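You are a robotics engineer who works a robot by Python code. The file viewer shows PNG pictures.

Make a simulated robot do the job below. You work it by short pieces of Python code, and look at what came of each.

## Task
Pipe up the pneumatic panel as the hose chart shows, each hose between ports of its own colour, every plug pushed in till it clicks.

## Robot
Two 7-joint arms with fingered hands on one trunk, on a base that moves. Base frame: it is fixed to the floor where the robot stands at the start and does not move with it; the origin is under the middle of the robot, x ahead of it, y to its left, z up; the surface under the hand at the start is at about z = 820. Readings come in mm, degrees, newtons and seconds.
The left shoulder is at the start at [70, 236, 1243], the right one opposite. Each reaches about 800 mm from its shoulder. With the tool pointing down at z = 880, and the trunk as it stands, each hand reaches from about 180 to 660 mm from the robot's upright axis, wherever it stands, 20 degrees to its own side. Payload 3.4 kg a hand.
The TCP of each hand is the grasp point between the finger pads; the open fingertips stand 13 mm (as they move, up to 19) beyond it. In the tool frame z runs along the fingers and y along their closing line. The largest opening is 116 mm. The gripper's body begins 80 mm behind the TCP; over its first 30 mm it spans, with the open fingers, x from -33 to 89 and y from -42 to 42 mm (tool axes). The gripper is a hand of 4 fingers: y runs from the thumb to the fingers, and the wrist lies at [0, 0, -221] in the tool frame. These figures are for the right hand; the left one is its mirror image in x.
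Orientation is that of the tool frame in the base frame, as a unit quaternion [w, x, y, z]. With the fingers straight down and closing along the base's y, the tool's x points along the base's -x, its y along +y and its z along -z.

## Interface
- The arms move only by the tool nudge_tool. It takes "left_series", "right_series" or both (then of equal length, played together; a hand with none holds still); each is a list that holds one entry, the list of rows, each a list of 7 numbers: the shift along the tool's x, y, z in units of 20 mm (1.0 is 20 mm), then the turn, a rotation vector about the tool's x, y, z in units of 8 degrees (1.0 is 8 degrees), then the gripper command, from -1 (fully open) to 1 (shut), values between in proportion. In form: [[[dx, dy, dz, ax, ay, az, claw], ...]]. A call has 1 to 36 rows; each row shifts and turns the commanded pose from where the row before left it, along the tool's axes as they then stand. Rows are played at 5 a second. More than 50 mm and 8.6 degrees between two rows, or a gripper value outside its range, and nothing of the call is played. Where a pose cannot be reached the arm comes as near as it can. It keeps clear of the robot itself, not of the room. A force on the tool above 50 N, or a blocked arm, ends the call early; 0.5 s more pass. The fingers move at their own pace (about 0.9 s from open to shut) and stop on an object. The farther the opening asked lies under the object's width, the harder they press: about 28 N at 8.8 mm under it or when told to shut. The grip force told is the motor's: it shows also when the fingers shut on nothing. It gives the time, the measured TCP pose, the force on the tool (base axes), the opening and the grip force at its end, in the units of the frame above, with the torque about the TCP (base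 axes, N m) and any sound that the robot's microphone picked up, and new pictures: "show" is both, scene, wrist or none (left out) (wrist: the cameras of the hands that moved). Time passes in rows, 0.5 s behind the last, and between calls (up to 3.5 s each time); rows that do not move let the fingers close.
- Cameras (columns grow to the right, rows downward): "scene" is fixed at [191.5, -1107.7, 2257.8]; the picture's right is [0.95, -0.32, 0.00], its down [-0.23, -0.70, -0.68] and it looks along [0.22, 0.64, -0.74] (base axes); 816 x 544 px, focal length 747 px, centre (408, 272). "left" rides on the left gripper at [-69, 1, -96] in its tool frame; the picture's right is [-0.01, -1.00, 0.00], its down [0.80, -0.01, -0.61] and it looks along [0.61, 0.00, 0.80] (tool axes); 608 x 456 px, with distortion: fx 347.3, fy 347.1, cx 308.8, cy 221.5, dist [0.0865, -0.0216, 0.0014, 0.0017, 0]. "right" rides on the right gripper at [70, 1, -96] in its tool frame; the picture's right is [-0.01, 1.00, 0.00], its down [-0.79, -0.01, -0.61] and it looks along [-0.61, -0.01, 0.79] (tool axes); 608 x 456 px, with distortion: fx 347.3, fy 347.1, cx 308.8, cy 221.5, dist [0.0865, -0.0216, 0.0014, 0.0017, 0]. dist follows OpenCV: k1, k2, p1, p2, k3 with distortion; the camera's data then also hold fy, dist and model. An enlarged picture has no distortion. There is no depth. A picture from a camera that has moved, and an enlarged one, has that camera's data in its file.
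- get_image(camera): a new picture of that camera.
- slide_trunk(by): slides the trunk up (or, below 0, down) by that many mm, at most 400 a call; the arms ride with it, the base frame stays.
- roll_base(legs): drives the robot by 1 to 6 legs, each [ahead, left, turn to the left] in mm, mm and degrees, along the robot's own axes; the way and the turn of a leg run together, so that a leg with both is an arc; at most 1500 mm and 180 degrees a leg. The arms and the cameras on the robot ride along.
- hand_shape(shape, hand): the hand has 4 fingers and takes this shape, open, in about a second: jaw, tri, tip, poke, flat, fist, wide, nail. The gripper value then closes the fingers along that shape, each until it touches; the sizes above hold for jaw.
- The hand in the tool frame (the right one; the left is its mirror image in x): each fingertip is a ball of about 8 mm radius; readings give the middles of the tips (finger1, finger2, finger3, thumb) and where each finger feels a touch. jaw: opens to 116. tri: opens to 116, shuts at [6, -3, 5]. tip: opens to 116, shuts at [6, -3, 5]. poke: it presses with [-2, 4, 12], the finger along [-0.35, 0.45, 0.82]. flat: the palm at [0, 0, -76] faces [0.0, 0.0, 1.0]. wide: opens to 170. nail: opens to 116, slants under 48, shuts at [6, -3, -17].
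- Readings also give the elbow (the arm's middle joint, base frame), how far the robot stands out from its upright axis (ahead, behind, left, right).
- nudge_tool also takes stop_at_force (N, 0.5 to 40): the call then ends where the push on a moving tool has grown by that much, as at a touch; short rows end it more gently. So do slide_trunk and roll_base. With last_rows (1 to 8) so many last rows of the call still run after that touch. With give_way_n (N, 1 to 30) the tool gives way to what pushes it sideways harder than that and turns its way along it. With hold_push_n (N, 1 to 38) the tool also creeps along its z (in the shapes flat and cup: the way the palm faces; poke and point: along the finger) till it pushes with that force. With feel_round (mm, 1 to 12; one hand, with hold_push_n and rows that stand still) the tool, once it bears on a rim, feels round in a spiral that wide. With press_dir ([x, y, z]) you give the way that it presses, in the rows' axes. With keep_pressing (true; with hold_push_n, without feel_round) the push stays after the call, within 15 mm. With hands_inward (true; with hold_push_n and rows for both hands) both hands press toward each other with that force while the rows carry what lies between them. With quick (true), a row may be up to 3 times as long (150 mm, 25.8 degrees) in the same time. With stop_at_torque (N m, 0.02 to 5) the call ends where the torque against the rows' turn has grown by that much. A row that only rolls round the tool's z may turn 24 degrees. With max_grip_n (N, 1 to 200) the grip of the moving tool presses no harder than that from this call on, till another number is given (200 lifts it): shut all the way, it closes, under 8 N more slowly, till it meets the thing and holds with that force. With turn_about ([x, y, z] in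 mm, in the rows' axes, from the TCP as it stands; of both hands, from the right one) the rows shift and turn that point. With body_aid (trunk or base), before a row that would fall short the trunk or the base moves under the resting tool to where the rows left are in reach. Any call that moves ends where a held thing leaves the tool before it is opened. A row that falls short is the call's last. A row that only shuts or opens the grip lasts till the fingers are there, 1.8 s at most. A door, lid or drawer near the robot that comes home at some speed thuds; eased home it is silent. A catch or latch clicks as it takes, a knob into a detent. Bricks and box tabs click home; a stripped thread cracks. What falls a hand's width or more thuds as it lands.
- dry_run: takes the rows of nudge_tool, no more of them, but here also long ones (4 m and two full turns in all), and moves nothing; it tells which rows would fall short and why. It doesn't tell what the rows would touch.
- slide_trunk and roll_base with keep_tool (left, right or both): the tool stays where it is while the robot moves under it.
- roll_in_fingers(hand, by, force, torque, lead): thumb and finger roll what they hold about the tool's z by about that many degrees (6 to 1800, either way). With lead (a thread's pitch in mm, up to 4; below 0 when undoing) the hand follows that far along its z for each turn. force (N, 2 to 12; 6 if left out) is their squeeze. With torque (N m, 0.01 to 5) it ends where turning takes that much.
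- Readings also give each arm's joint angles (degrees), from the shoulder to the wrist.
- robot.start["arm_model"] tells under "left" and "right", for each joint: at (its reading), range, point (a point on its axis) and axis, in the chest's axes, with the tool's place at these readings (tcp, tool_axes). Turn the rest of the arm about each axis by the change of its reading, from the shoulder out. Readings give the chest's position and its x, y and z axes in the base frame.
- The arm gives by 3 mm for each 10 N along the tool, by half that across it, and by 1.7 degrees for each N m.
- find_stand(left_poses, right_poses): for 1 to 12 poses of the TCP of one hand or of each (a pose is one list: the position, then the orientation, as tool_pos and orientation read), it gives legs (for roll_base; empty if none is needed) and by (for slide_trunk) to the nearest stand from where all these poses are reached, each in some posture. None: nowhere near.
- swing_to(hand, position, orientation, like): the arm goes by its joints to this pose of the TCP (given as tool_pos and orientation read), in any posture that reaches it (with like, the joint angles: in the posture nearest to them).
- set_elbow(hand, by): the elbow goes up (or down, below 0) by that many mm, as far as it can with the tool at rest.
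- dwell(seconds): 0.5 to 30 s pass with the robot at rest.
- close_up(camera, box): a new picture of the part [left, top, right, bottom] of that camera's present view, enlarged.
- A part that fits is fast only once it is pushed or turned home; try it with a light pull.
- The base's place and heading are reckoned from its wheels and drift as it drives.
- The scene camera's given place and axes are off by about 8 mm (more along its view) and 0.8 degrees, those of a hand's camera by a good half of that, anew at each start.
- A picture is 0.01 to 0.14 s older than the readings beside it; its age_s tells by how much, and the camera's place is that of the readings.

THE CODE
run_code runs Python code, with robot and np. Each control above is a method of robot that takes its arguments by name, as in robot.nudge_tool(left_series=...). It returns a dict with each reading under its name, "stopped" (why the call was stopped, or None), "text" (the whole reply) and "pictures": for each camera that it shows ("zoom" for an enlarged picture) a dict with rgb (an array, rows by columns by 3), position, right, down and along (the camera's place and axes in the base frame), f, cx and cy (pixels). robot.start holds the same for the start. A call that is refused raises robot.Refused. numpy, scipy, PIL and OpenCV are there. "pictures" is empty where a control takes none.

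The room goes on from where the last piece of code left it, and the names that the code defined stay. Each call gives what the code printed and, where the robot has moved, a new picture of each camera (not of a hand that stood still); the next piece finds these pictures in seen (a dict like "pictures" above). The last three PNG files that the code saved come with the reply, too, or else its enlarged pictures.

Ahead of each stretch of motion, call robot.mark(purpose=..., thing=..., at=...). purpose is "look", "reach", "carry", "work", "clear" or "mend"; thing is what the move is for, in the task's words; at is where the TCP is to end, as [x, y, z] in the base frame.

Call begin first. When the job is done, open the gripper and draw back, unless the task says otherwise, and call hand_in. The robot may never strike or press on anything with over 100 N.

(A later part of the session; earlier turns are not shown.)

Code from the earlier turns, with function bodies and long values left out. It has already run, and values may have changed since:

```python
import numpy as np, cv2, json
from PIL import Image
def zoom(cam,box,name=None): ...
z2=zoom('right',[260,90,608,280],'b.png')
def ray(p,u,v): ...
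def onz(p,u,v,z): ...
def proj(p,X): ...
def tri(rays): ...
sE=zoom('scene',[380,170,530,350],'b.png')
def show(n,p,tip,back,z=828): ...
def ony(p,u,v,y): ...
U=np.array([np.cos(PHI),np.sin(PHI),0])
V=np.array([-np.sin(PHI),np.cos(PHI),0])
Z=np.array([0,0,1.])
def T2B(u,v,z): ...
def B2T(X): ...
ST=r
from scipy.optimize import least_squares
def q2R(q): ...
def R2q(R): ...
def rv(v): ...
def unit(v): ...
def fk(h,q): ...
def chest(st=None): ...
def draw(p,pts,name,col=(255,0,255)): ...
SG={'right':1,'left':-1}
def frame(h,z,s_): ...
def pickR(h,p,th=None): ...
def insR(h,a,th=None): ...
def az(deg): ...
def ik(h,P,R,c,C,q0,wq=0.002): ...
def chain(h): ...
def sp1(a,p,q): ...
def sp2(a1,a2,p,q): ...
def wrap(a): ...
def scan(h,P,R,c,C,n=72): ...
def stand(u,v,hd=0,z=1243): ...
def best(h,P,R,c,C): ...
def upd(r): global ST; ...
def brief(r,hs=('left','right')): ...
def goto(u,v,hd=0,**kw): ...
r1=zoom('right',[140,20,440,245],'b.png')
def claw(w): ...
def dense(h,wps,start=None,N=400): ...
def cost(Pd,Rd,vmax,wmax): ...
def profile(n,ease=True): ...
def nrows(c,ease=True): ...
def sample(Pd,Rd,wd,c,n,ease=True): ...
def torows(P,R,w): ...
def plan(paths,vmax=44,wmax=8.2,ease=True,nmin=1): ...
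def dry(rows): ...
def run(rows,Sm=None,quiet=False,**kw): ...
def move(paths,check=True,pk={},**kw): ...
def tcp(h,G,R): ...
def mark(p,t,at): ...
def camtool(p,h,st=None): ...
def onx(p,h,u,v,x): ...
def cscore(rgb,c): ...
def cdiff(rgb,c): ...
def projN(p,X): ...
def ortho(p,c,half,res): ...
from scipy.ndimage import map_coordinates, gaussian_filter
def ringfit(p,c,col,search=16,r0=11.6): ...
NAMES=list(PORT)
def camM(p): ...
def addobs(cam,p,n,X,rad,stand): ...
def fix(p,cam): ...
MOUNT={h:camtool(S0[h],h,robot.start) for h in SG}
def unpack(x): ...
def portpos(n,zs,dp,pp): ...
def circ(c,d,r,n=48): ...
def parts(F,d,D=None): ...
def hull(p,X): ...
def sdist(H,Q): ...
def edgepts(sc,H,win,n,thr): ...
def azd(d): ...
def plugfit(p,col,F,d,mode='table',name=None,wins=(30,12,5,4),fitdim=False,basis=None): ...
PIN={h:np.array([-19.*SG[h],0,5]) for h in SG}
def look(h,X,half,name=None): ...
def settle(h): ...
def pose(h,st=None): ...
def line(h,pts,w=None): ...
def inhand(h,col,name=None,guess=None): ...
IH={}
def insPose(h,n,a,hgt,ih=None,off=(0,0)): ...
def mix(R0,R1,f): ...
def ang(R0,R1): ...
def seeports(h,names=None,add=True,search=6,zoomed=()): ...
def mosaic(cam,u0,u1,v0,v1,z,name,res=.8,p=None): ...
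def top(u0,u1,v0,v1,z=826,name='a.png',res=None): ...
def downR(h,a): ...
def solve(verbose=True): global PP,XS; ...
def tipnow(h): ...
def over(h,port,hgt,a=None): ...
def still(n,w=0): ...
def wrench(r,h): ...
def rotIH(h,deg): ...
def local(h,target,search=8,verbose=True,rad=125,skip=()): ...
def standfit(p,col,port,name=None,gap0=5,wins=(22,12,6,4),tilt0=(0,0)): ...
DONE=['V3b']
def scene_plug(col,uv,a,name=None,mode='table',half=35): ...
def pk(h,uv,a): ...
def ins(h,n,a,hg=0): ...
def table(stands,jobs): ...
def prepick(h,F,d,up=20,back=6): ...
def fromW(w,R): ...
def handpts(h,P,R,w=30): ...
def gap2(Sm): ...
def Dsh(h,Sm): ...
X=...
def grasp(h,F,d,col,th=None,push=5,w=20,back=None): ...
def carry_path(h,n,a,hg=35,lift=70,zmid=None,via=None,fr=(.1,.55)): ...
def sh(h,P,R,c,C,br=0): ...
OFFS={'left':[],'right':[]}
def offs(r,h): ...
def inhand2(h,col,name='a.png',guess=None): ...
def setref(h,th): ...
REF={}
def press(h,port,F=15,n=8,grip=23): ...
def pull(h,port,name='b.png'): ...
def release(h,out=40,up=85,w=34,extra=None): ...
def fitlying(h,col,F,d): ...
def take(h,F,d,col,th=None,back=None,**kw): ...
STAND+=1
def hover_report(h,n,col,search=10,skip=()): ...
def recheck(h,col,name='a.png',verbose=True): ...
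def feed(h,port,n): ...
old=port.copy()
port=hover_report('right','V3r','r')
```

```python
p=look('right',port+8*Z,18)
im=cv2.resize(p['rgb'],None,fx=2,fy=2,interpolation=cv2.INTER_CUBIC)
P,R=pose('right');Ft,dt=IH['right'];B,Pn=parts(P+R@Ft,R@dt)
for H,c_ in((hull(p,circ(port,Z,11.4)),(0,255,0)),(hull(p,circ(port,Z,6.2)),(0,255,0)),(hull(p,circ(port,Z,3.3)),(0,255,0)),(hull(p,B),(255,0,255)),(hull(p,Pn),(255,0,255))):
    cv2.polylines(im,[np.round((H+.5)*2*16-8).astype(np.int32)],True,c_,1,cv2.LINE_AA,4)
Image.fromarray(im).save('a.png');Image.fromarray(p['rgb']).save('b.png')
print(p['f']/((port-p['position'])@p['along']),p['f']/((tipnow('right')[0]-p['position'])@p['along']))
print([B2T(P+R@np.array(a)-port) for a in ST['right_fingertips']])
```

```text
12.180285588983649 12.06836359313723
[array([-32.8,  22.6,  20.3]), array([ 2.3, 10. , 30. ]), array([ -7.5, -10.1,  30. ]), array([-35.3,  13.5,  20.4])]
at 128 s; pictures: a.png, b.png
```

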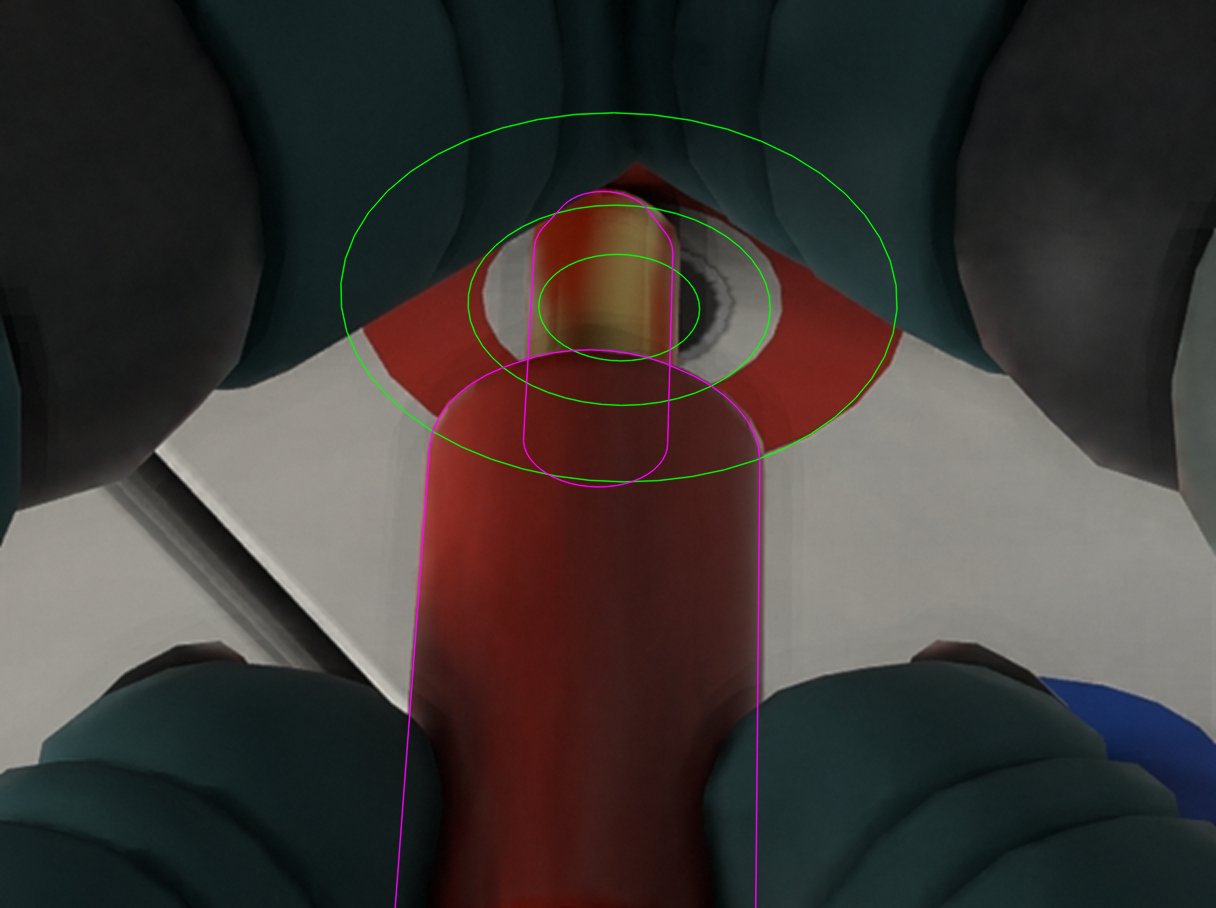

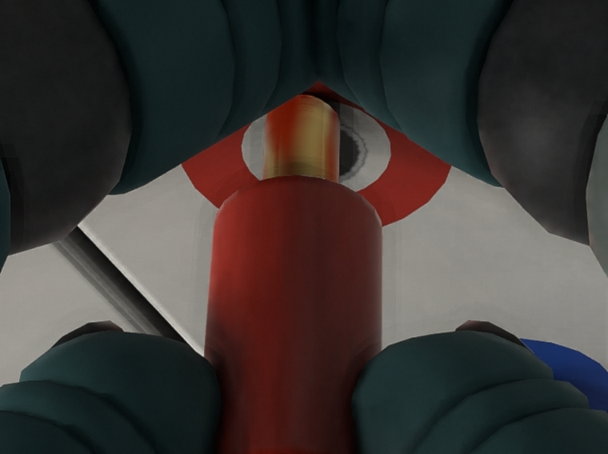

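```python
def slide_ray(h,dist):
    Ft,dt=IH[h];w=unit(Ft+12*dt-MOUNT[h][0]);IH[h]=(Ft+dist*w,dt)
# ring 1 % farther and 0.5 mm to the right; plug nearer so that its tip is 1 mm in the face
P,R=pose('right');cam=p['position'];port=cam+(port-cam)*1.008+.45*p['right']
w=unit(tipnow('right')[0]-cam);need=(port[2]-.8-tipnow('right')[0][2])/w[2];print('slide',need);slide_ray('right',need)
print('port - tip',B2T(port-tipnow('right')[0]),'behind',(IH['right'][0]-PIN['right'])@IH['right'][1])
mark('mend','red hose plug into valve 3',over('right',port,-7)[0])
P1,R1=over('right',port,2.5)
rows,Sm=line('right',[(P+3*Z,R,0),(P1,R1,0),(P1,R1,0)])
r=run(rows,quiet=True);print('port - tip',B2T(port-tipnow('right')[0]),r['right_ft_force'])
r,dep=feed('right',port,'V3r')
```

```text
slide -3.762775182047389
port - tip [ 4.9 -1.2  0.8] behind 19.253914956631206
port - tip [ 0.1  0.7 -1.7] [0.2, -0.8, -0.6]
t 130.7 stopped: None
  right T [582.8 141.1 891. ] F [-0.9, 0.1, 3.5] M [-0.03, -0.04, -0.01] w 0.9 g 19.9 q [95.6, -8.1, -108.5, 106.5, 78.8, -84.8, 51.3]
  * right_touch : [None, [-18.9, 4.9, 4.8], [-19.6, -8.0, 5.9], None]
  * right joints allow a turn about the tool's z of : [130.0, -220.0]
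  touch offset -0.2 -> axis offset -0.6 (toward camera +), z 5.3, sep 11.2
  tip - port [ 0.2  0.3 -6.3]
at 131 s; pictures: scene, right, a.png
```

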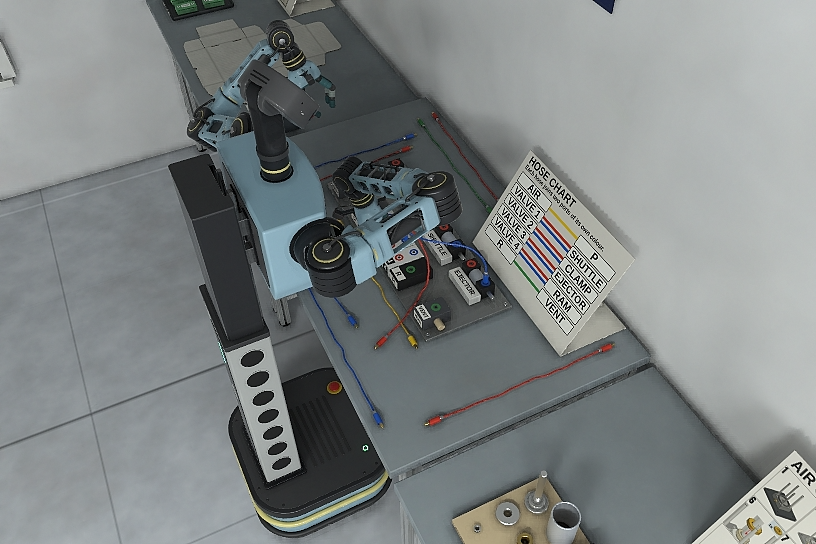

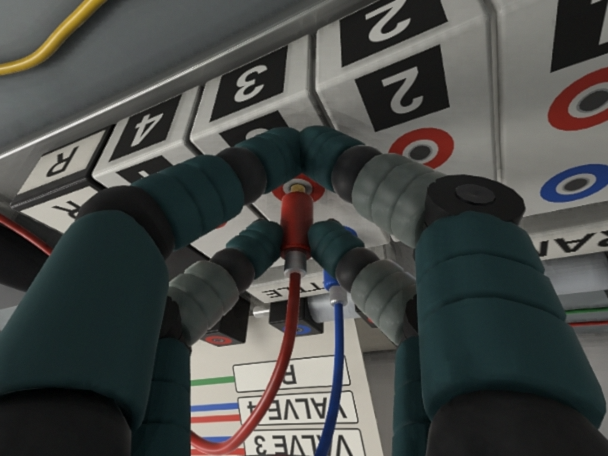

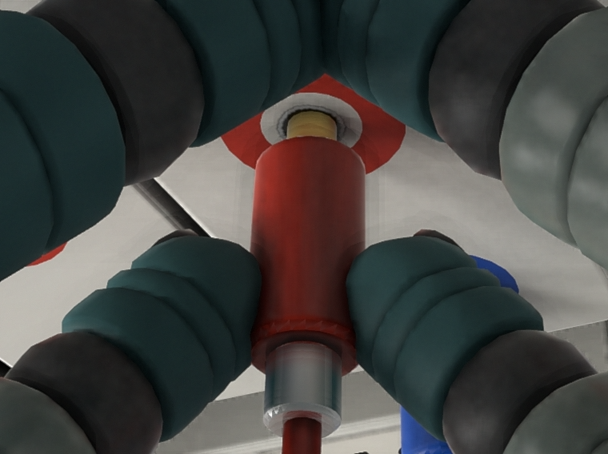

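```python
r=press('right',port,16,11);q=look('right',port+15*Z,26,'a.png')
if r.get('heard'):
    P,R=pose('right');pd=[float(x) for x in R.T@(-Z)]
    r=run({'right':still(6)},hold_push_n=1,press_dir=pd,quiet=True);print(r['right_ft_force'],B2T(tipnow('right')[0]-port));q=look('right',port+15*Z,26,'b.png')
    r=pull('right',port,'c.png')
```

```text
t 133.1 stopped: None
  right T [582.2 142.4 885.6] F [1.6, -1.2, 17.1] M [0.03, -0.1, -0.04] w 1.5 g 23.1 q [94.8, -8.5, -109.3, 105.8, 78.1, -84.3, 51.3]
  * left_mean force : [0.05, 0.03, -0.06]
  * right_mean force : [0.24, -0.87, 10.44]
  * right_touch : [None, [-19.1, 3.8, 5.6], [-19.2, -8.1, 4.9], None]
  * right joints allow a turn about the tool's z of : [130.0, -220.0]
  * heard : snap
  touch offset -0.1 -> axis offset -0.3 (toward camera +), z 5.2, sep 11.2
  tip - port [ -0.3   0.  -13.5]
[-0.7, -0.7, 0.2] [  0.4  -1.4 -10.7]
  pull: [-0.33, -0.76, -3.55] [-0.4, -0.9, -3.6] None tip - port [  2.3  -0.1 -11.1]
at 136 s; pictures: scene, right, a.png, b.png, c.png
```

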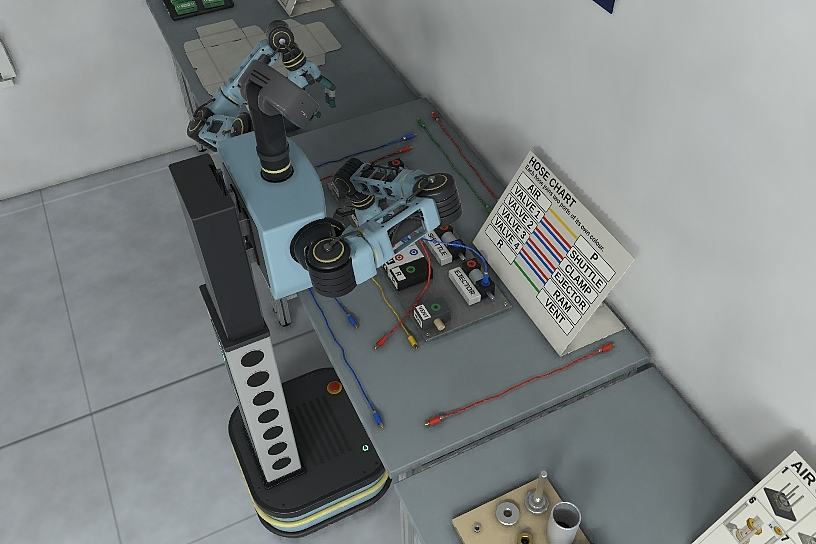

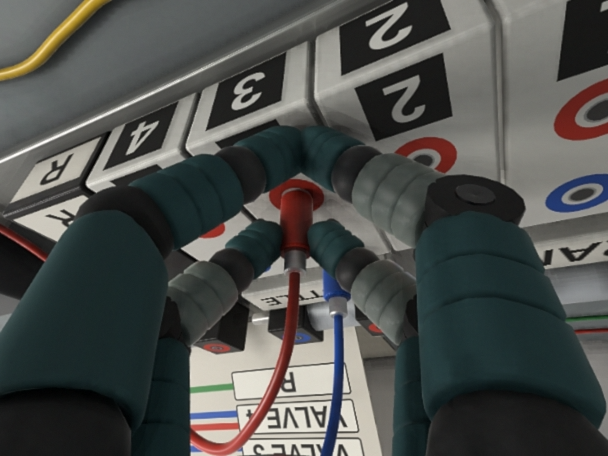

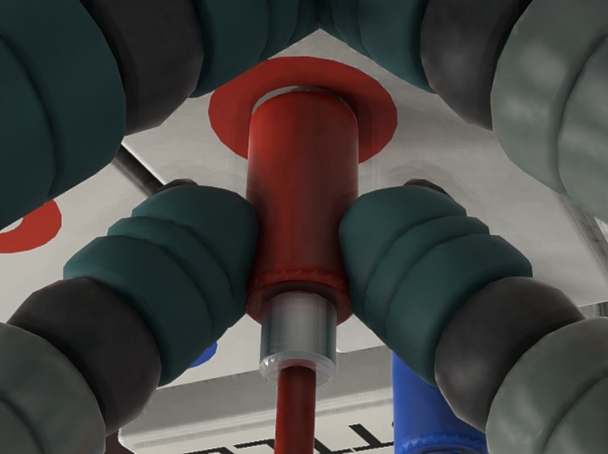

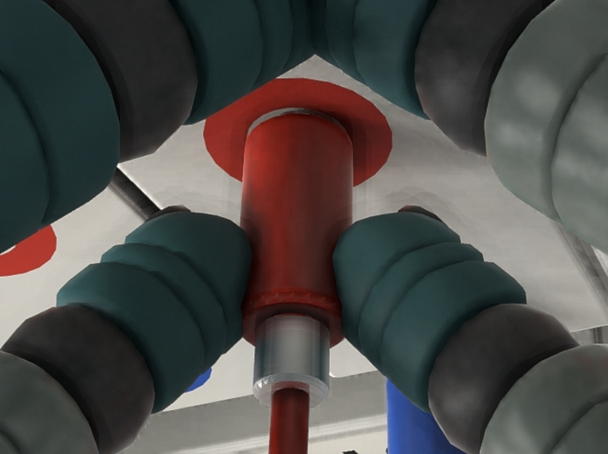

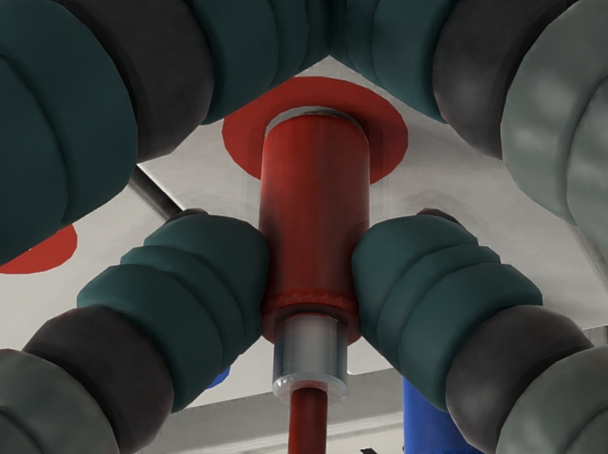

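```python
P,R=pose('right');pu=[float(x) for x in R.T@(Z)]
r=run({'right':still(7)},hold_push_n=7,press_dir=pu,max_grip_n=20);print(B2T(tipnow('right')[0]-port));q=look('right',port+15*Z,26,'a.png')
```

```text
t 137.6 stopped: None
  right T [584.1 141.5 885.2] F [-0.2, -1.7, -6.1] M [0.03, 0.08, -0.05] w 1.4 g 19.8 q [94.9, -7.9, -108.8, 106.1, 78.4, -84.4, 51.0]
  * left_mean force : [-0.04, -0.04, 0.04]
  * right_mean force : [-0.36, -0.83, -6.51]
  * right_touch : [None, [-19.0, 4.7, 5.3], [-19.3, -7.7, 5.3], None]
  * right joints allow a turn about the tool's z of : [130.0, -220.0]
[ -0.1  -0.4 -11.9]
at 138 s; pictures: scene, a.png
```

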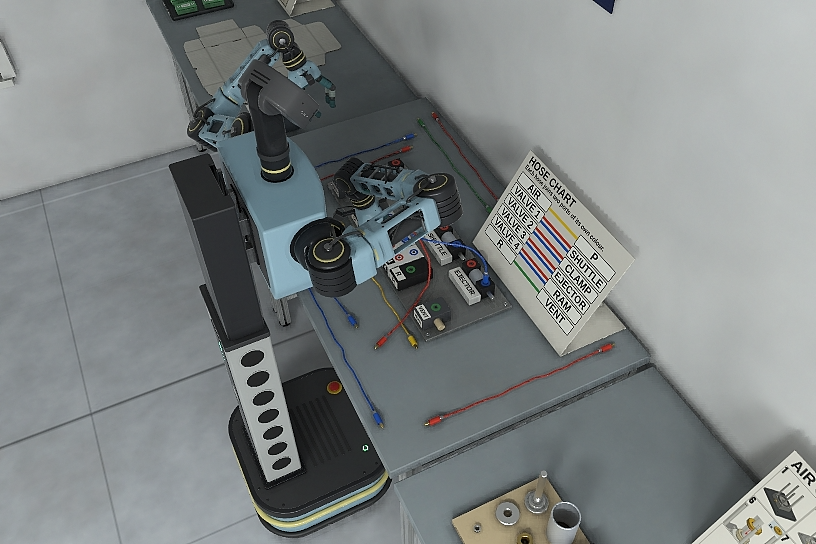

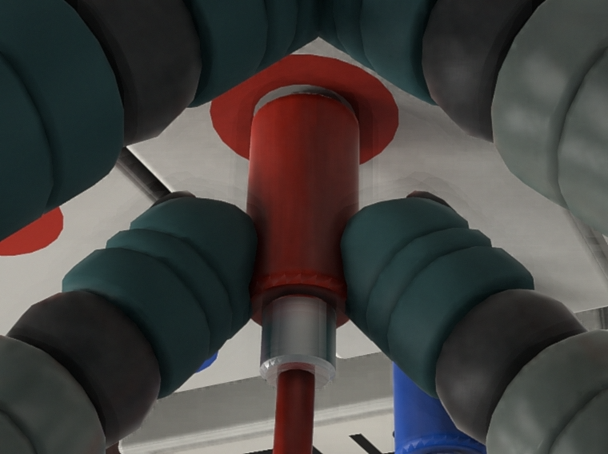

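```python
DONE.append('V3r')
r=release('right',55,95)
q=top(330,700,-300,200,824,'a.png')
F,d=scene_plug('r',(455,-135),-150,'b.png')
```

```text
t 140.7 stopped: None
  right T [532.3 163.9 982.9] F [0.2, -0.3, -1.0] M [-0.01, 0.01, 0.02] w 32.9 g 0.1 q [101.1, -12.2, -93.5, 108.9, 89.3, -96.5, 55.5]
  * right joints allow a turn about the tool's z of : [120.0, -220.0]
  scene plug [ 443.2 -120.7  826.5] az -154.6 dz 0.00 (94, 37)
at 141 s; pictures: scene, right, a.png, b.png
```

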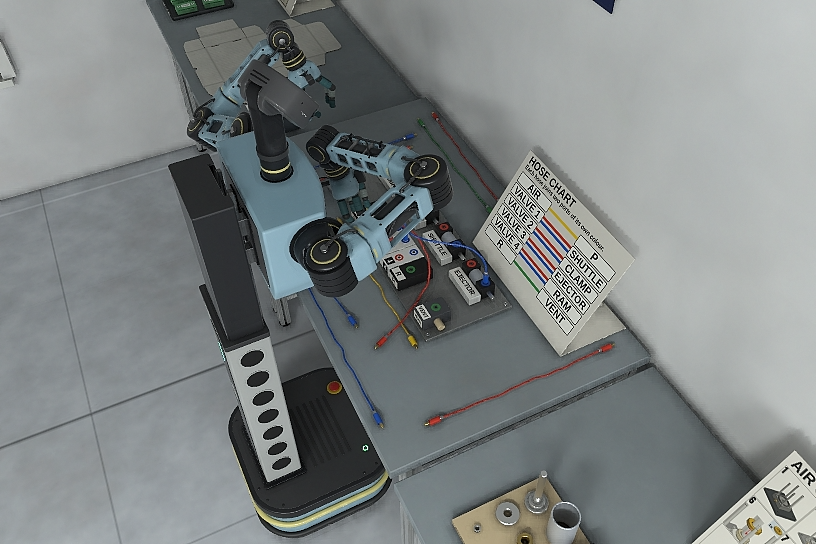

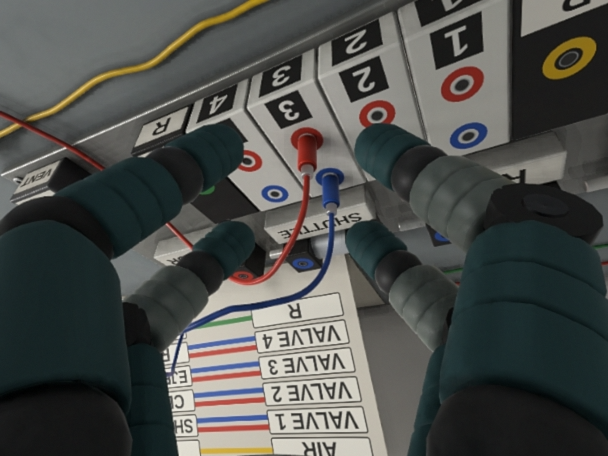

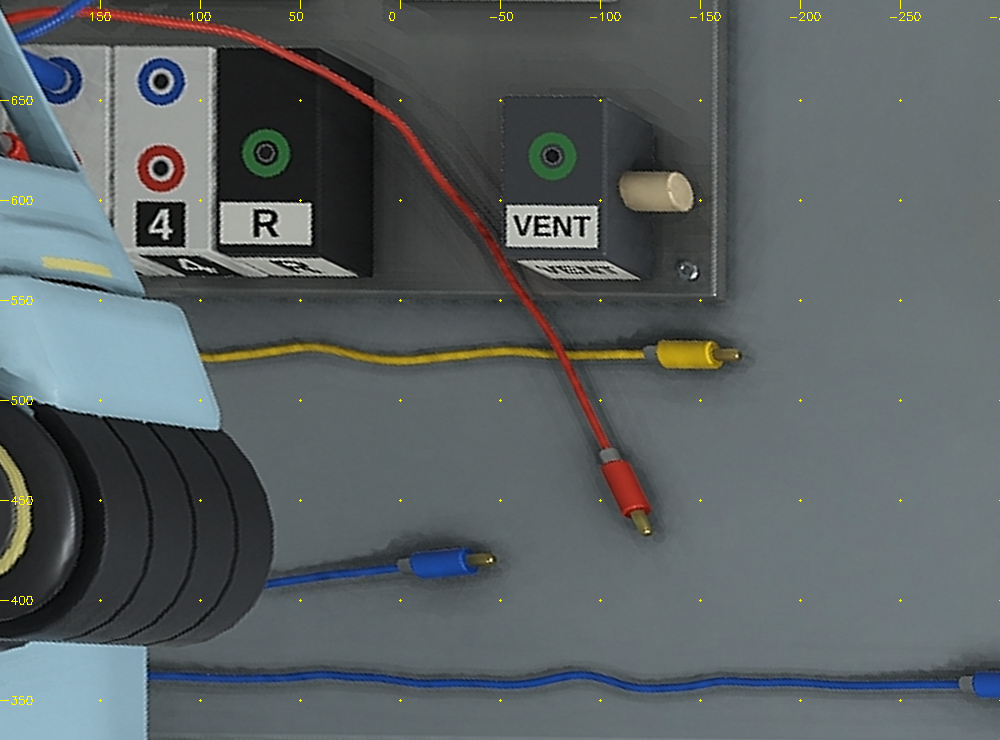

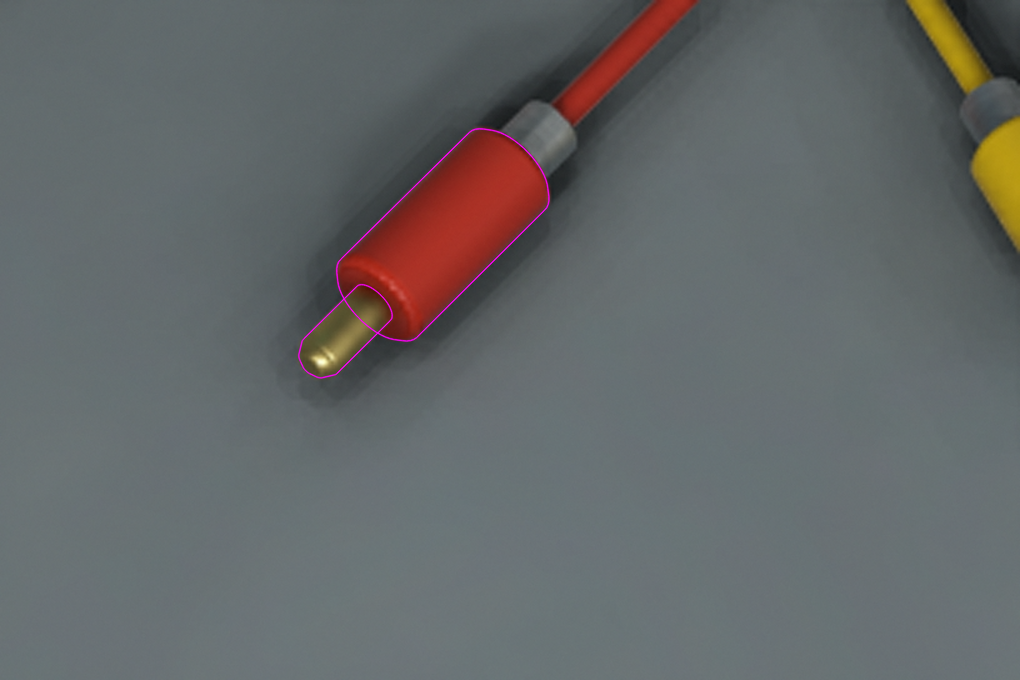

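```python
q=fix(r1,'right');e=onz(q,86,122,869)
print('cyl block',[B2T(onz(q,*uv,869)-e)[:2] for uv in[(53,79),(121,79),(126,160),(62,161)]],'barrel',[B2T(onz(q,*uv,850)-e)[:2] for uv in[(160,78),(160,145)]])
qs=fix(sE,'scene');qr=fix(P1['right'],'right')
X,er=tri([ray(qs,451,386),ray(qr,155,11)]);print('label corner',B2T(X-PP['EJb']),er)
X,er=tri([ray(qs,485,377),ray(qr,160,50)]);print('label corner',B2T(X-PP['EJb']),er)
q=fix(z2,'right');e=onz(q,108,194,869);print('vent',[B2T(onz(q,*uv,869)-e)[:2] for uv in[(62,127),(137,119),(148,229),(77,235)]])
e=onz(q,325,171,869);print('R',[B2T(onz(q,*uv,869)-e)[:2] for uv in[(292,101),(369,92),(283,240)]])
def boxes():
    T={n:B2T(PP[n]) for n in NAMES};B=[];z=T['V1r'][2]
    B.append(('valves',T['R'][0]-49,T['R'][0]+49,T['R'][1]-24,T['P'][1]+24,z))
    for n in('AIR','VENT'):B.append((n,T[n][0]-49,T[n][0]+24,T[n][1]-23,T[n][1]+23,z))
    B.append(('silencer',T['VENT'][0]-19,T['VENT'][0]+1,T['VENT'][1]-50,T['VENT'][1],z-12))
    B.append(('airknob',T['AIR'][0]-19,T['AIR'][0]+10,T['AIR'][1],T['AIR'][1]+45,z-10))
    for c_ in('CL','RAM','SH','EJ'):
        a,b=T[c_+'r'],T[c_+'b']
        for x in(a,b):B.append((c_,x[0]-20,x[0]+20,x[1]-17,x[1]+17,z))
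        B.append((c_+'barrel',a[0]-17,a[0]+17,b[1],a[1],z-4));B.append((c_+'label',a[0]-62,a[0]-28,b[1]-17,a[1]+17,z-14))
    B.append(('plate',T['R'][0]-56,T['EJb'][0]+36,T['VENT'][1]-52,T['AIR'][1]+62,z-41))
    for n in DONE:B.append(('plug'+n,T[n][0]-7,T[n][0]+7,T[n][1]-7,T[n][1]+7,z+37))
    return B
def clear(h,P,R,w=22,top=3):
    X,rad=handpts(h,P,R,w);X=np.array([B2T(x) for x in X]);out=[]
    for nm,u0,u1,v0,v1,z in boxes():
        D=np.linalg.norm(X-np.clip(X,[u0,v0,0],[u1,v1,z]),axis=1)-rad;out.append((round(D.min()),nm,int(D.argmin())))
    # chart: face leaning back, and the wall
    nrm=unit([-1,0,.36]);inside=(X[:,1]<90+rad)&(X[:,1]>-335-rad)&(X[:,2]<1125+rad)
    if inside.any():
        D=(X[inside]-[823,0,820])@nrm;dv=np.maximum(np.maximum(X[inside,1]-82,-328-X[inside,1]),0);out.append((round((np.hypot(np.maximum(D,0),dv)-rad[inside]).min()),'chart',0))
    out.append((round((1022-X[:,0]-rad).min()),'wall',0))
    return sorted(out)[:top]
for th in(55,58,61,64):
    for a in(-155,-148):
        R=pickR('left',az(a),np.radians(th));print(th,a,clear('left',tcp('left',F-21*d,R),R))
```

```text
cyl block [array([-20. , -11.4]), array([-19.7,  21.2]), array([18.9, 16.3]), array([ 19.1, -16.6])] barrel [array([-16. ,  35.6]), array([17.2, 30.3])]
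Traceback (most recent call last):
  File "code92", line 4, in <module>
    qs=fix(sE,'scene');qr=fix(P1['right'],'right')
                              ~~^^^^^^^^^
IndexError: only integers, slices (`:`), ellipsis (`...`), numpy.newaxis (`None`) and integer or boolean arrays are valid indices
at 141 s; pictures: none, as the robot has not moved
```

```python
q=fix(z2,'right');e=onz(q,108,194,869);print('vent',[B2T(onz(q,*uv,869)-e)[:2] for uv in[(62,127),(137,119),(148,229),(77,235)]])
e=onz(q,325,171,869);print('R',[B2T(onz(q,*uv,869)-e)[:2] for uv in[(292,101),(369,92),(283,240)]])
qs=fix(sE,'scene');e=onz(qs,499,340,869);print('label',[B2T(onz(qs,*uv,855)-e)[:2] for uv in[(451,386),(485,377),(389,300),(423,291)]])
def boxes():
    T={n:B2T(PP[n]) for n in NAMES};B=[];z=T['V1r'][2]
    B.append(('valves',T['R'][0]-49,T['R'][0]+49,T['R'][1]-24,T['P'][1]+24,z))
    for n in('AIR','VENT'):B.append((n,T[n][0]-49,T[n][0]+28,T[n][1]-23,T[n][1]+23,z))
    B.append(('silencer',T['VENT'][0]-19,T['VENT'][0]+1,T['VENT'][1]-50,T['VENT'][1],z-12))
    B.append(('airknob',T['AIR'][0]-19,T['AIR'][0]+10,T['AIR'][1],T['AIR'][1]+45,z-10))
    for c_ in('CL','RAM','SH','EJ'):
        a,b=T[c_+'r'],T[c_+'b']
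        for x in(a,b):B.append((c_,x[0]-20,x[0]+20,x[1]-17,x[1]+17,z))
        B.append((c_+'barrel',a[0]-17,a[0]+17,b[1],a[1],z-4));B.append((c_+'label',a[0]-62,a[0]-28,b[1]-22,a[1]+22,z-14))
    B.append(('plate',T['R'][0]-56,T['EJb'][0]+36,T['VENT'][1]-52,T['AIR'][1]+62,z-41))
    for n in DONE:B.append(('plug'+n,T[n][0]-7,T[n][0]+7,T[n][1]-7,T[n][1]+7,z+37))
    return B
def clear(h,P,R,w=22,top=3):
    X,rad=handpts(h,P,R,w);X=np.array([B2T(x) for x in X]);out=[]
    for nm,u0,u1,v0,v1,z in boxes():
        D=np.linalg.norm(X-np.clip(X,[u0,v0,0],[u1,v1,z]),axis=1)-rad;out.append((round(D.min()),nm,int(D.argmin())))
    nrm=unit([-1,0,.36]);inside=(X[:,1]<90+rad)&(X[:,1]>-335-rad)&(X[:,2]<1125+rad)
    if inside.any():
        D=(X[inside]-[823,0,820])@nrm;dv=np.maximum(np.maximum(X[inside,1]-82,-328-X[inside,1]),0);out.append((round((np.hypot(np.maximum(D,0),dv)-rad[inside]).min()),'chart',0))
    out.append((round((1022-X[:,0]-rad).min()),'wall',0))
    return sorted(out)[:top]
for th in(55,58,61,64):
    for a in(-155,-148):
        R=pickR('left',az(a),np.radians(th));print(th,a,clear('left',tcp('left',F-21*d,R),R))
def ihn(h,th,back=21):
    t=np.radians(th);dt=np.array([np.cos(t)*SG[h],0,np.sin(t)]);return PIN[h]+back*dt,dt
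for a in(-150,-165,180,150,120,100):
    print(a,clear('left',*insPose('left','EJr',a,-13,ihn('left',60)),w=6))
R=pickR('left',d,np.radians(60))
jobs={'pick':('left',tcp('left',F-21*d,R),R)};jobs.update({'EJr%d'%a:('left',*insPose('left','EJr',a,0,ihn('left',60))) for a in(180,-165)})
jobs['EJb']=ins('left','EJb',-130)
table([(271,69,0,1183),(240,0,-10,1183),(240,20,0,1183),(200,0,-10,1183)],jobs)
```

```text
vent [array([-48.9, -22.5]), array([-47.8,  23.1]), array([29.8, 23.7]), array([ 28.1, -24.4])]
R [array([-48.8, -23.4]), array([-48.2,  21.2]), array([ 48.6, -23.9])]
label [array([-53.4, -15.6]), array([-23.7, -19.6]), array([-52.7,  91.4]), array([-22. ,  87.5])]
55 -155 [(3, 'VENT', 46), (30, 'plate', 7), (33, 'silencer', 47)]
55 -148 [(4, 'VENT', 46), (29, 'plate', 7), (37, 'silencer', 46)]
58 -155 [(-2, 'VENT', 46), (27, 'plate', 8), (28, 'silencer', 47)]
58 -148 [(-1, 'VENT', 46), (26, 'plate', 7), (33, 'silencer', 46)]
61 -155 [(-7, 'VENT', 46), (22, 'silencer', 47), (24, 'plate', 8)]
61 -148 [(-6, 'VENT', 46), (24, 'plate', 7), (30, 'silencer', 46)]
64 -155 [(-12, 'VENT', 46), (18, 'silencer', 47), (20, 'plate', 8)]
64 -148 [(-10, 'VENT', 46), (20, 'plate', 8), (25, 'valves', 52)]
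-150 [(1, 'EJbarrel', 18), (2, 'EJ', 18), (6, 'plugEJb', 24)]
-165 [(2, 'EJ', 18), (6, 'EJbarrel', 18), (8, 'EJlabel', 18)]
180 [(5, 'EJ', 18), (8, 'EJlabel', 18), (9, 'EJbarrel', 18)]
150 [(2, 'EJ', 27), (8, 'EJlabel', 18), (12, 'EJbarrel', 18)]
120 [(1, 'EJ', 18), (8, 'EJlabel', 18), (12, 'SH', 31)]
100 [(6, 'EJ', 18), (13, 'EJlabel', 18), (13, 'SH', 30)]
                            pick    EJr180   EJr-165       EJb
(271, 69, 0, 1183)         10/18     11/24     13/17    x(586)
(240, 0, -10, 1183)        18/43     14/32     24/31     20/20
(240, 20, 0, 1183)         16/27     10/33     16/25    x(569)
(200, 0, -10, 1183)        18/42      9/39     18/33     16/16
at 141 s; pictures: none, as the robot has not moved
```

```python
R3F,R3d=F,d
th=np.radians(56);Rp=pickR('left',az(-151),th)
PL,RL=pose('left');PR,RRt=pose('right')
c,C=chest()
def rel(h,x,y,z): c,C=chest();return np.array([*(c+C@np.array([x,y,0]))[:2],z])
Rpark=frame('right',-Z+.2*U+.3*V,az(150))
WR=[(T2B(560,130,1045),mix(RRt,Rpark,.2),30),(T2B(655,-90,1050),mix(RRt,Rpark,.6),28),(T2B(590,-300,1030),Rpark,28)]
R1_=mix(RL,Rp,.45);R2_=mix(RL,Rp,.85)
WL=[(fromW((640,420,1270),R1_),R1_,28),(fromW((680,170,1200),R2_),R2_,26)]
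rows,Sm=plan({'left':WL,'right':WR})
print([B2T(w[0]) for w in WL],gap2(Sm),Dsh('left',Sm),Dsh('right',Sm));dry(rows)
G=R3F-21*R3d;pre=tcp('left',G-6*R3d+24*Z,Rp)
rows2,Sm2=plan({'left':WL+[(pre+T2B(8,4,60),Rp,26),(pre,Rp,26),(pre-24*Z,Rp,26)]});dry(rows2)
```

```text
[array([ 607.4,  309.6, 1081.3]), array([ 550.2,   65.5, 1054.9])] [214, 212, 215, 228, 227, 227, 230, 236, 243, 250, 256, 261, 265, 268, 269] [326, 324, 322, 321, 322, 324, 328, 331, 333, 336, 340, 346, 354, 362, 366] [385, 377, 363, 337, 318, 303, 293, 286, 279, 273, 271, 273, 279, 285, 290]
14 rows; every row is in reach
20 rows; left hand would fall short: row 11, 12, 13, 14, 15, 16 (row 11: the arm would meet the other arm; short by 5.0 mm and 1.0 degrees; another posture of the arm reaches the last pose; with body_aid the robot looks for a place from which the rows are in reach)
at 141 s; pictures: scene
```

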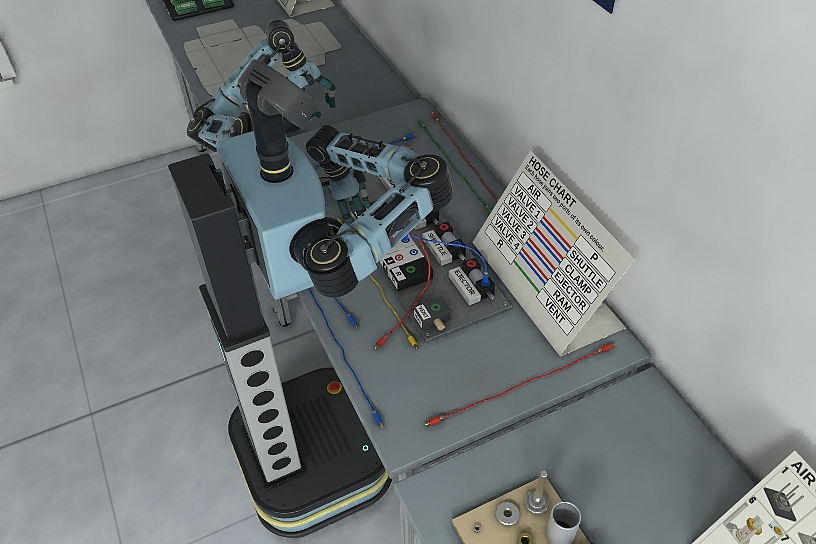

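```python
mark('reach','red hose plug',pre-24*Z)
r=run(rows,Sm)
r=goto(235,0,-10);STAND+=1;brief(r)
PL,RL=pose('left')
W=[(pre+T2B(10,6,55),mix(RL,Rp,.85),26),(pre,Rp,26)]
rows2,Sm2=plan({'left':W+[(pre-24*Z,Rp,26)]})
if dry(rows2):
    r=move({'left':W},pk=dict(vmax=35));print(B2T(np.array(r['left_elbow'])))
    F,d=fitlying('left','r',R3F,R3d)
```

```text
t 144.9 stopped: None
  left T [ 547.8   66.2 1058.8] F [-0.2, 0.2, -0.3] M [-0.01, 0.01, -0.02] w 26.2 g 0.1 q [94.7, 39.4, -92.1, 114.7, -39.8, 71.3, -164.0]
  right T [ 588.4 -297.9 1033.8] F [-0.1, 0.7, 0.4] M [-0.02, 0.01, -0.02] w 28.5 g 0.0 q [94.5, 115.5, -81.9, 133.3, 108.5, -84.1, -41.2]
  * left joints allow a turn about the tool's z of : [20.0, -360.0]
  * right joints allow a turn about the tool's z of : [220.0, -130.0]
  err left [-1.7 -0.4  2.5] 0.3
  err right [-1.1  2.6  2.6] 0.5
base at [236.9  -0.9  -0. ] -10.200000000000001 None
t 146.5 stopped: None
  left T [ 505.8  -54.  1059.7] F [-0.6, -0.5, 0.0] M [0.03, -0.02, -0.03] w 26.2 g 0.2 q [94.7, 39.4, -92.1, 114.8, -39.8, 71.3, -163.9]
  right T [ 479.8 -418.9 1033.7] F [0.4, -0.1, -0.4] M [0.05, -0.01, -0.02] w 28.5 g 0.1 q [94.5, 115.7, -81.9, 133.3, 108.8, -84.1, -41.3]
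7 rows; every row is in reach
8 rows; every row is in reach
t 148.7 stopped: None
  left T [ 464.7 -108.9  872. ] F [0.9, -0.4, -0.4] M [0.03, -0.02, 0.01] w 26.2 g 0.0 q [57.3, 26.5, -89.1, 100.2, -65.1, 64.8, -172.5]
  * left joints allow a turn about the tool's z of : [0.0, -360.0]
  err left [0.4 1.3 0.9] 0.2
[ 577.8  280.8 1050.4]
  table [ 444.3 -124.3  826.5] -155.1 (102, 39)
  free5 [ 444.  -124.5  825.9] -155.2 pitch 1.4 (102, 40)
  free  [ 444.1 -124.4  826. ] -155.1 (101, 39)
at 149 s; pictures: scene, right, left, a.png
```

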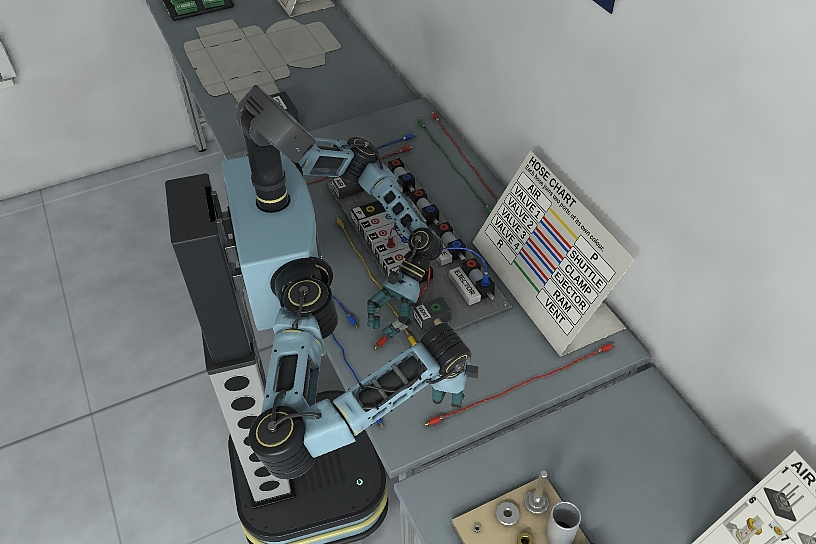

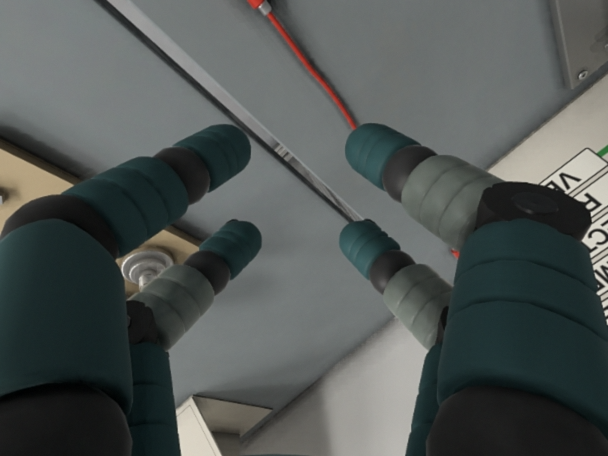

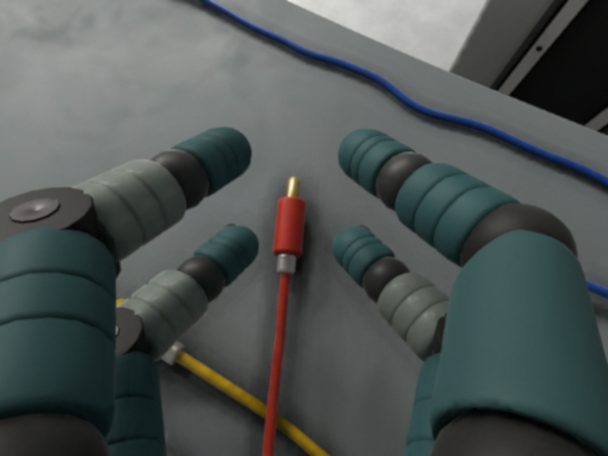

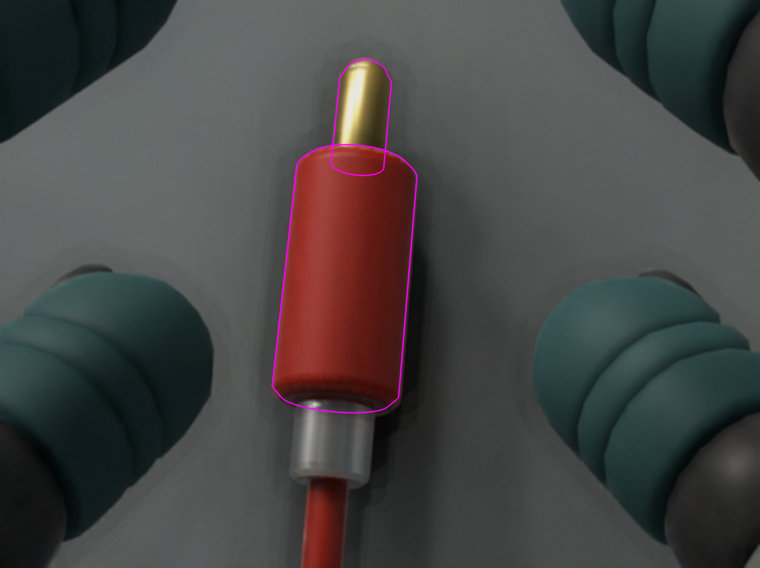

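```python
dg=az(-153);Rp=pickR('left',dg,th);T0=tcp('left',F-21.5*d,Rp);print(clear('left',T0,Rp))
for a in(-165,-175,175):
    P,R=insPose('left','EJr',a,35,ihn('left',55,21.5));P2_,R2_=insPose('left','EJr',a,-14,ihn('left',55,21.5))
    W=[(T0,Rp,20),(T0+T2B(10,0,70),mix(Rp,R,.1)),(T2B(620,-70,985),mix(Rp,R,.6)),(P,R),(P2_,R2_)]
    rows,Sm=plan({'left':W});print(a);dry(rows)
```

```text
[(0, 'VENT', 46), (27, 'plate', 7), (30, 'silencer', 47)]
-165
15 rows; every row is in reach
-175
15 rows; every row is in reach
175
16 rows; every row is in reach
at 149 s; pictures: scene
```

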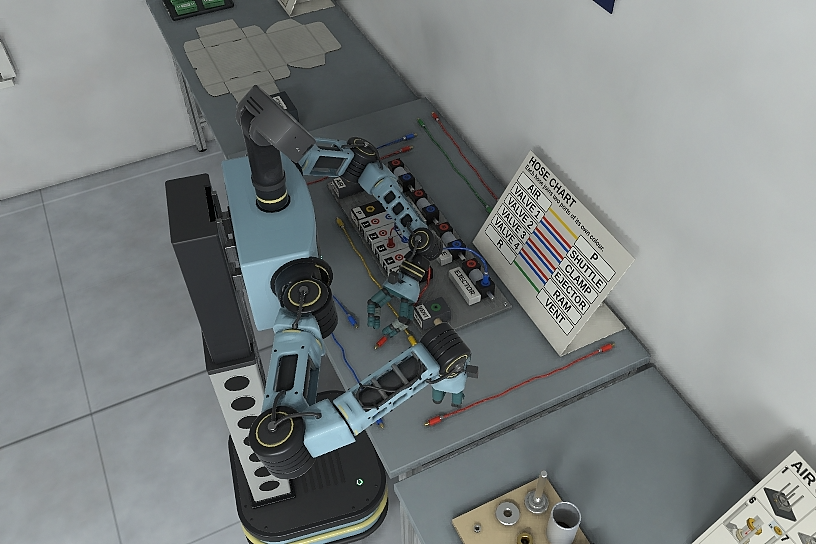

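```python
def descend(h,F,d,dg,th,back,w=20,stop=4):
    d=unit([d[0],d[1],0]);Rp=pickR(h,dg,th);G=F-back*d;G[2]=F[2]+2.5;T0=tcp(h,G,Rp)
    rows,Sm=line(h,[(T0+14*Z-2*d,Rp,w+3),(T0+8*Z-d,Rp,w+1),(T0+3*Z,Rp,w),(T0,Rp,w)])
    r=run(rows,quiet=True,stop_at_force=stop)
    P,R=pose(h);print('  pinch err',B2T(P+R@PIN[h]-G),r[h+'_ft_force'],r[h+'_torque'],r['stopped'],r.get(h+'_touch'));return r
def close(h,F,d,col,th,back,w=20,push=5):
    OFFS[h]=[];d=unit([d[0],d[1],0]);G=F-back*d
    P,R=pose(h);e=P+R@PIN[h]-G;pd=[float(x) for x in R.T@(-Z)]
    cor=R.T@(-e*[1,1,0])/20 if np.linalg.norm(e[:2])>1.2 else np.zeros(3)
    rows={h:[[*map(float,cor),0,0,0,claw(w)]]+still(3,w)+still(2)}
    r=run(rows,hold_push_n=push,press_dir=pd,max_grip_n=12);offs(r,h)
    P,R=pose(h);e=P+R@PIN[h]-F;print('  pinch',B2T(P+R@PIN[h]),'behind by lying fit %.1f, above axis %.1f'%(-e@d,e[2]),r[h+'_fingertips'])
    dt=np.array([np.cos(th)*SG[h],0,np.sin(th)]);IH[h]=inhand(h,col,'a.png',(PIN[h]+back*dt,dt));setref(h,th);return r
th=np.radians(55.5)
r=descend('left',F,d,dg,th,21.5)
F,d=fitlying('left','r',F,d)
```

```text
pinch err [ 0.1 -1.  -0.7] [-0.4, 0.2, -0.4] [0.02, -0.03, 0.03] None None
  table [ 444.6 -125.7  826.2] -155.0 (91, 38)
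  free5 [ 444.  -126.1  824.8] -155.2 pitch 2.3 (96, 40)
  free  [ 444.1 -126.   824.9] -155.1 (96, 37)
at 150 s; pictures: scene, left, a.png
```

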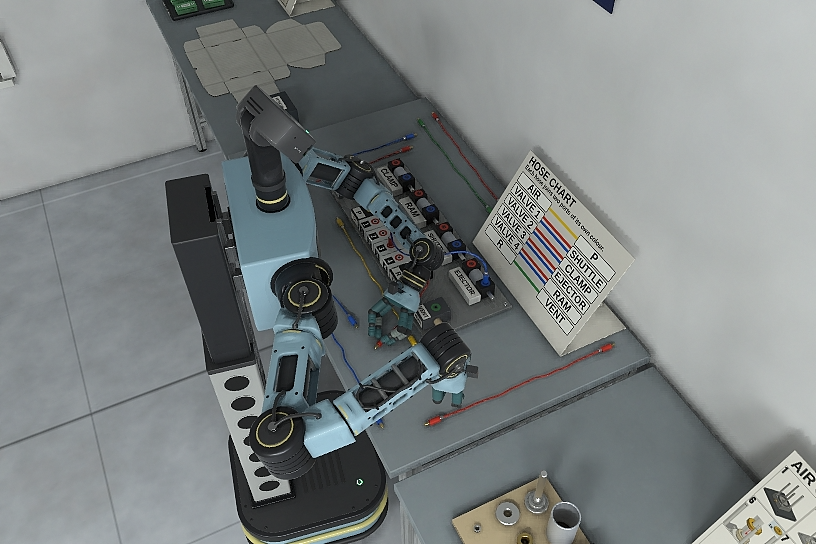

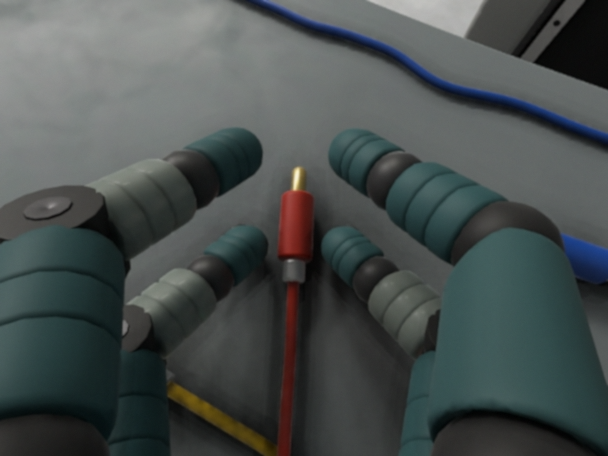

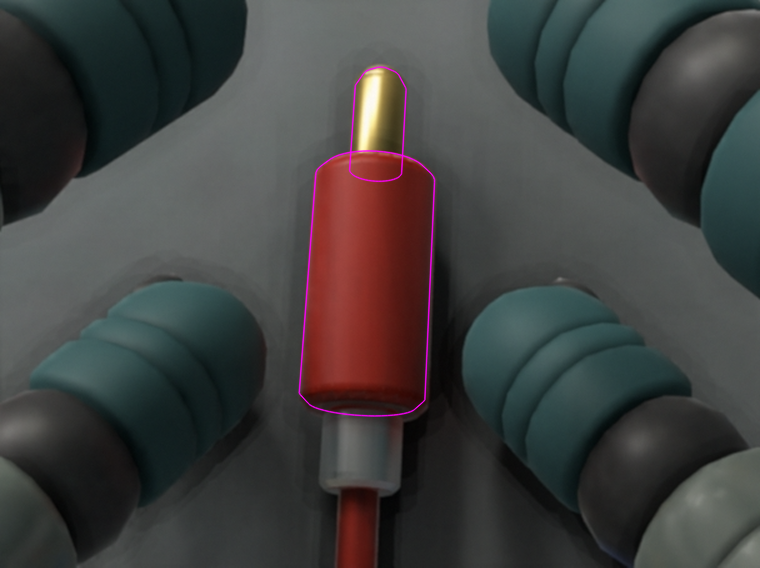

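```python
r=close('left',F,d,'r',th,21.5)
```

```text
t 152.8 stopped: None
  left T [ 459.2 -117.3  846.9] F [-0.3, -0.9, 4.3] M [0.02, 0.01, -0.02] w 2.6 g 12.2 q [47.2, 22.5, -80.7, 95.8, -74.7, 71.9, -172.5]
  * left_mean force : [-0.16, 0.4, 5.06]
  * left_touch : [None, [19.8, 6.3, 5.9], [19.5, -6.2, 5.5], None]
  * right_mean force : [0.03, 0.07, -0.04]
  * left joints allow a turn about the tool's z of : [0.0, -360.0]
  touch offset -0.6 -> axis offset -1.5 (toward camera +), z 5.7, sep 11.3
  pinch [ 463.5 -116.3  827.9] behind by lying fit 21.5, above axis 2.6 [[-19.3, 6.0, 3.8], [18.6, 10.6, 5.1], [18.6, -12.0, 4.3], [-18.8, -5.1, 3.2]]
in hand F [ 8.6 -1.  24.1] theta 52.7 yaw -1.9 pinch behind 21.5 off-axis [-2.6  0.3 -2. ] (64, 12)
  ref [ 8.3 -1.  23.7] theta 54.1 offset -2.4 behind 21.4
at 153 s; pictures: scene, left, a.png
```

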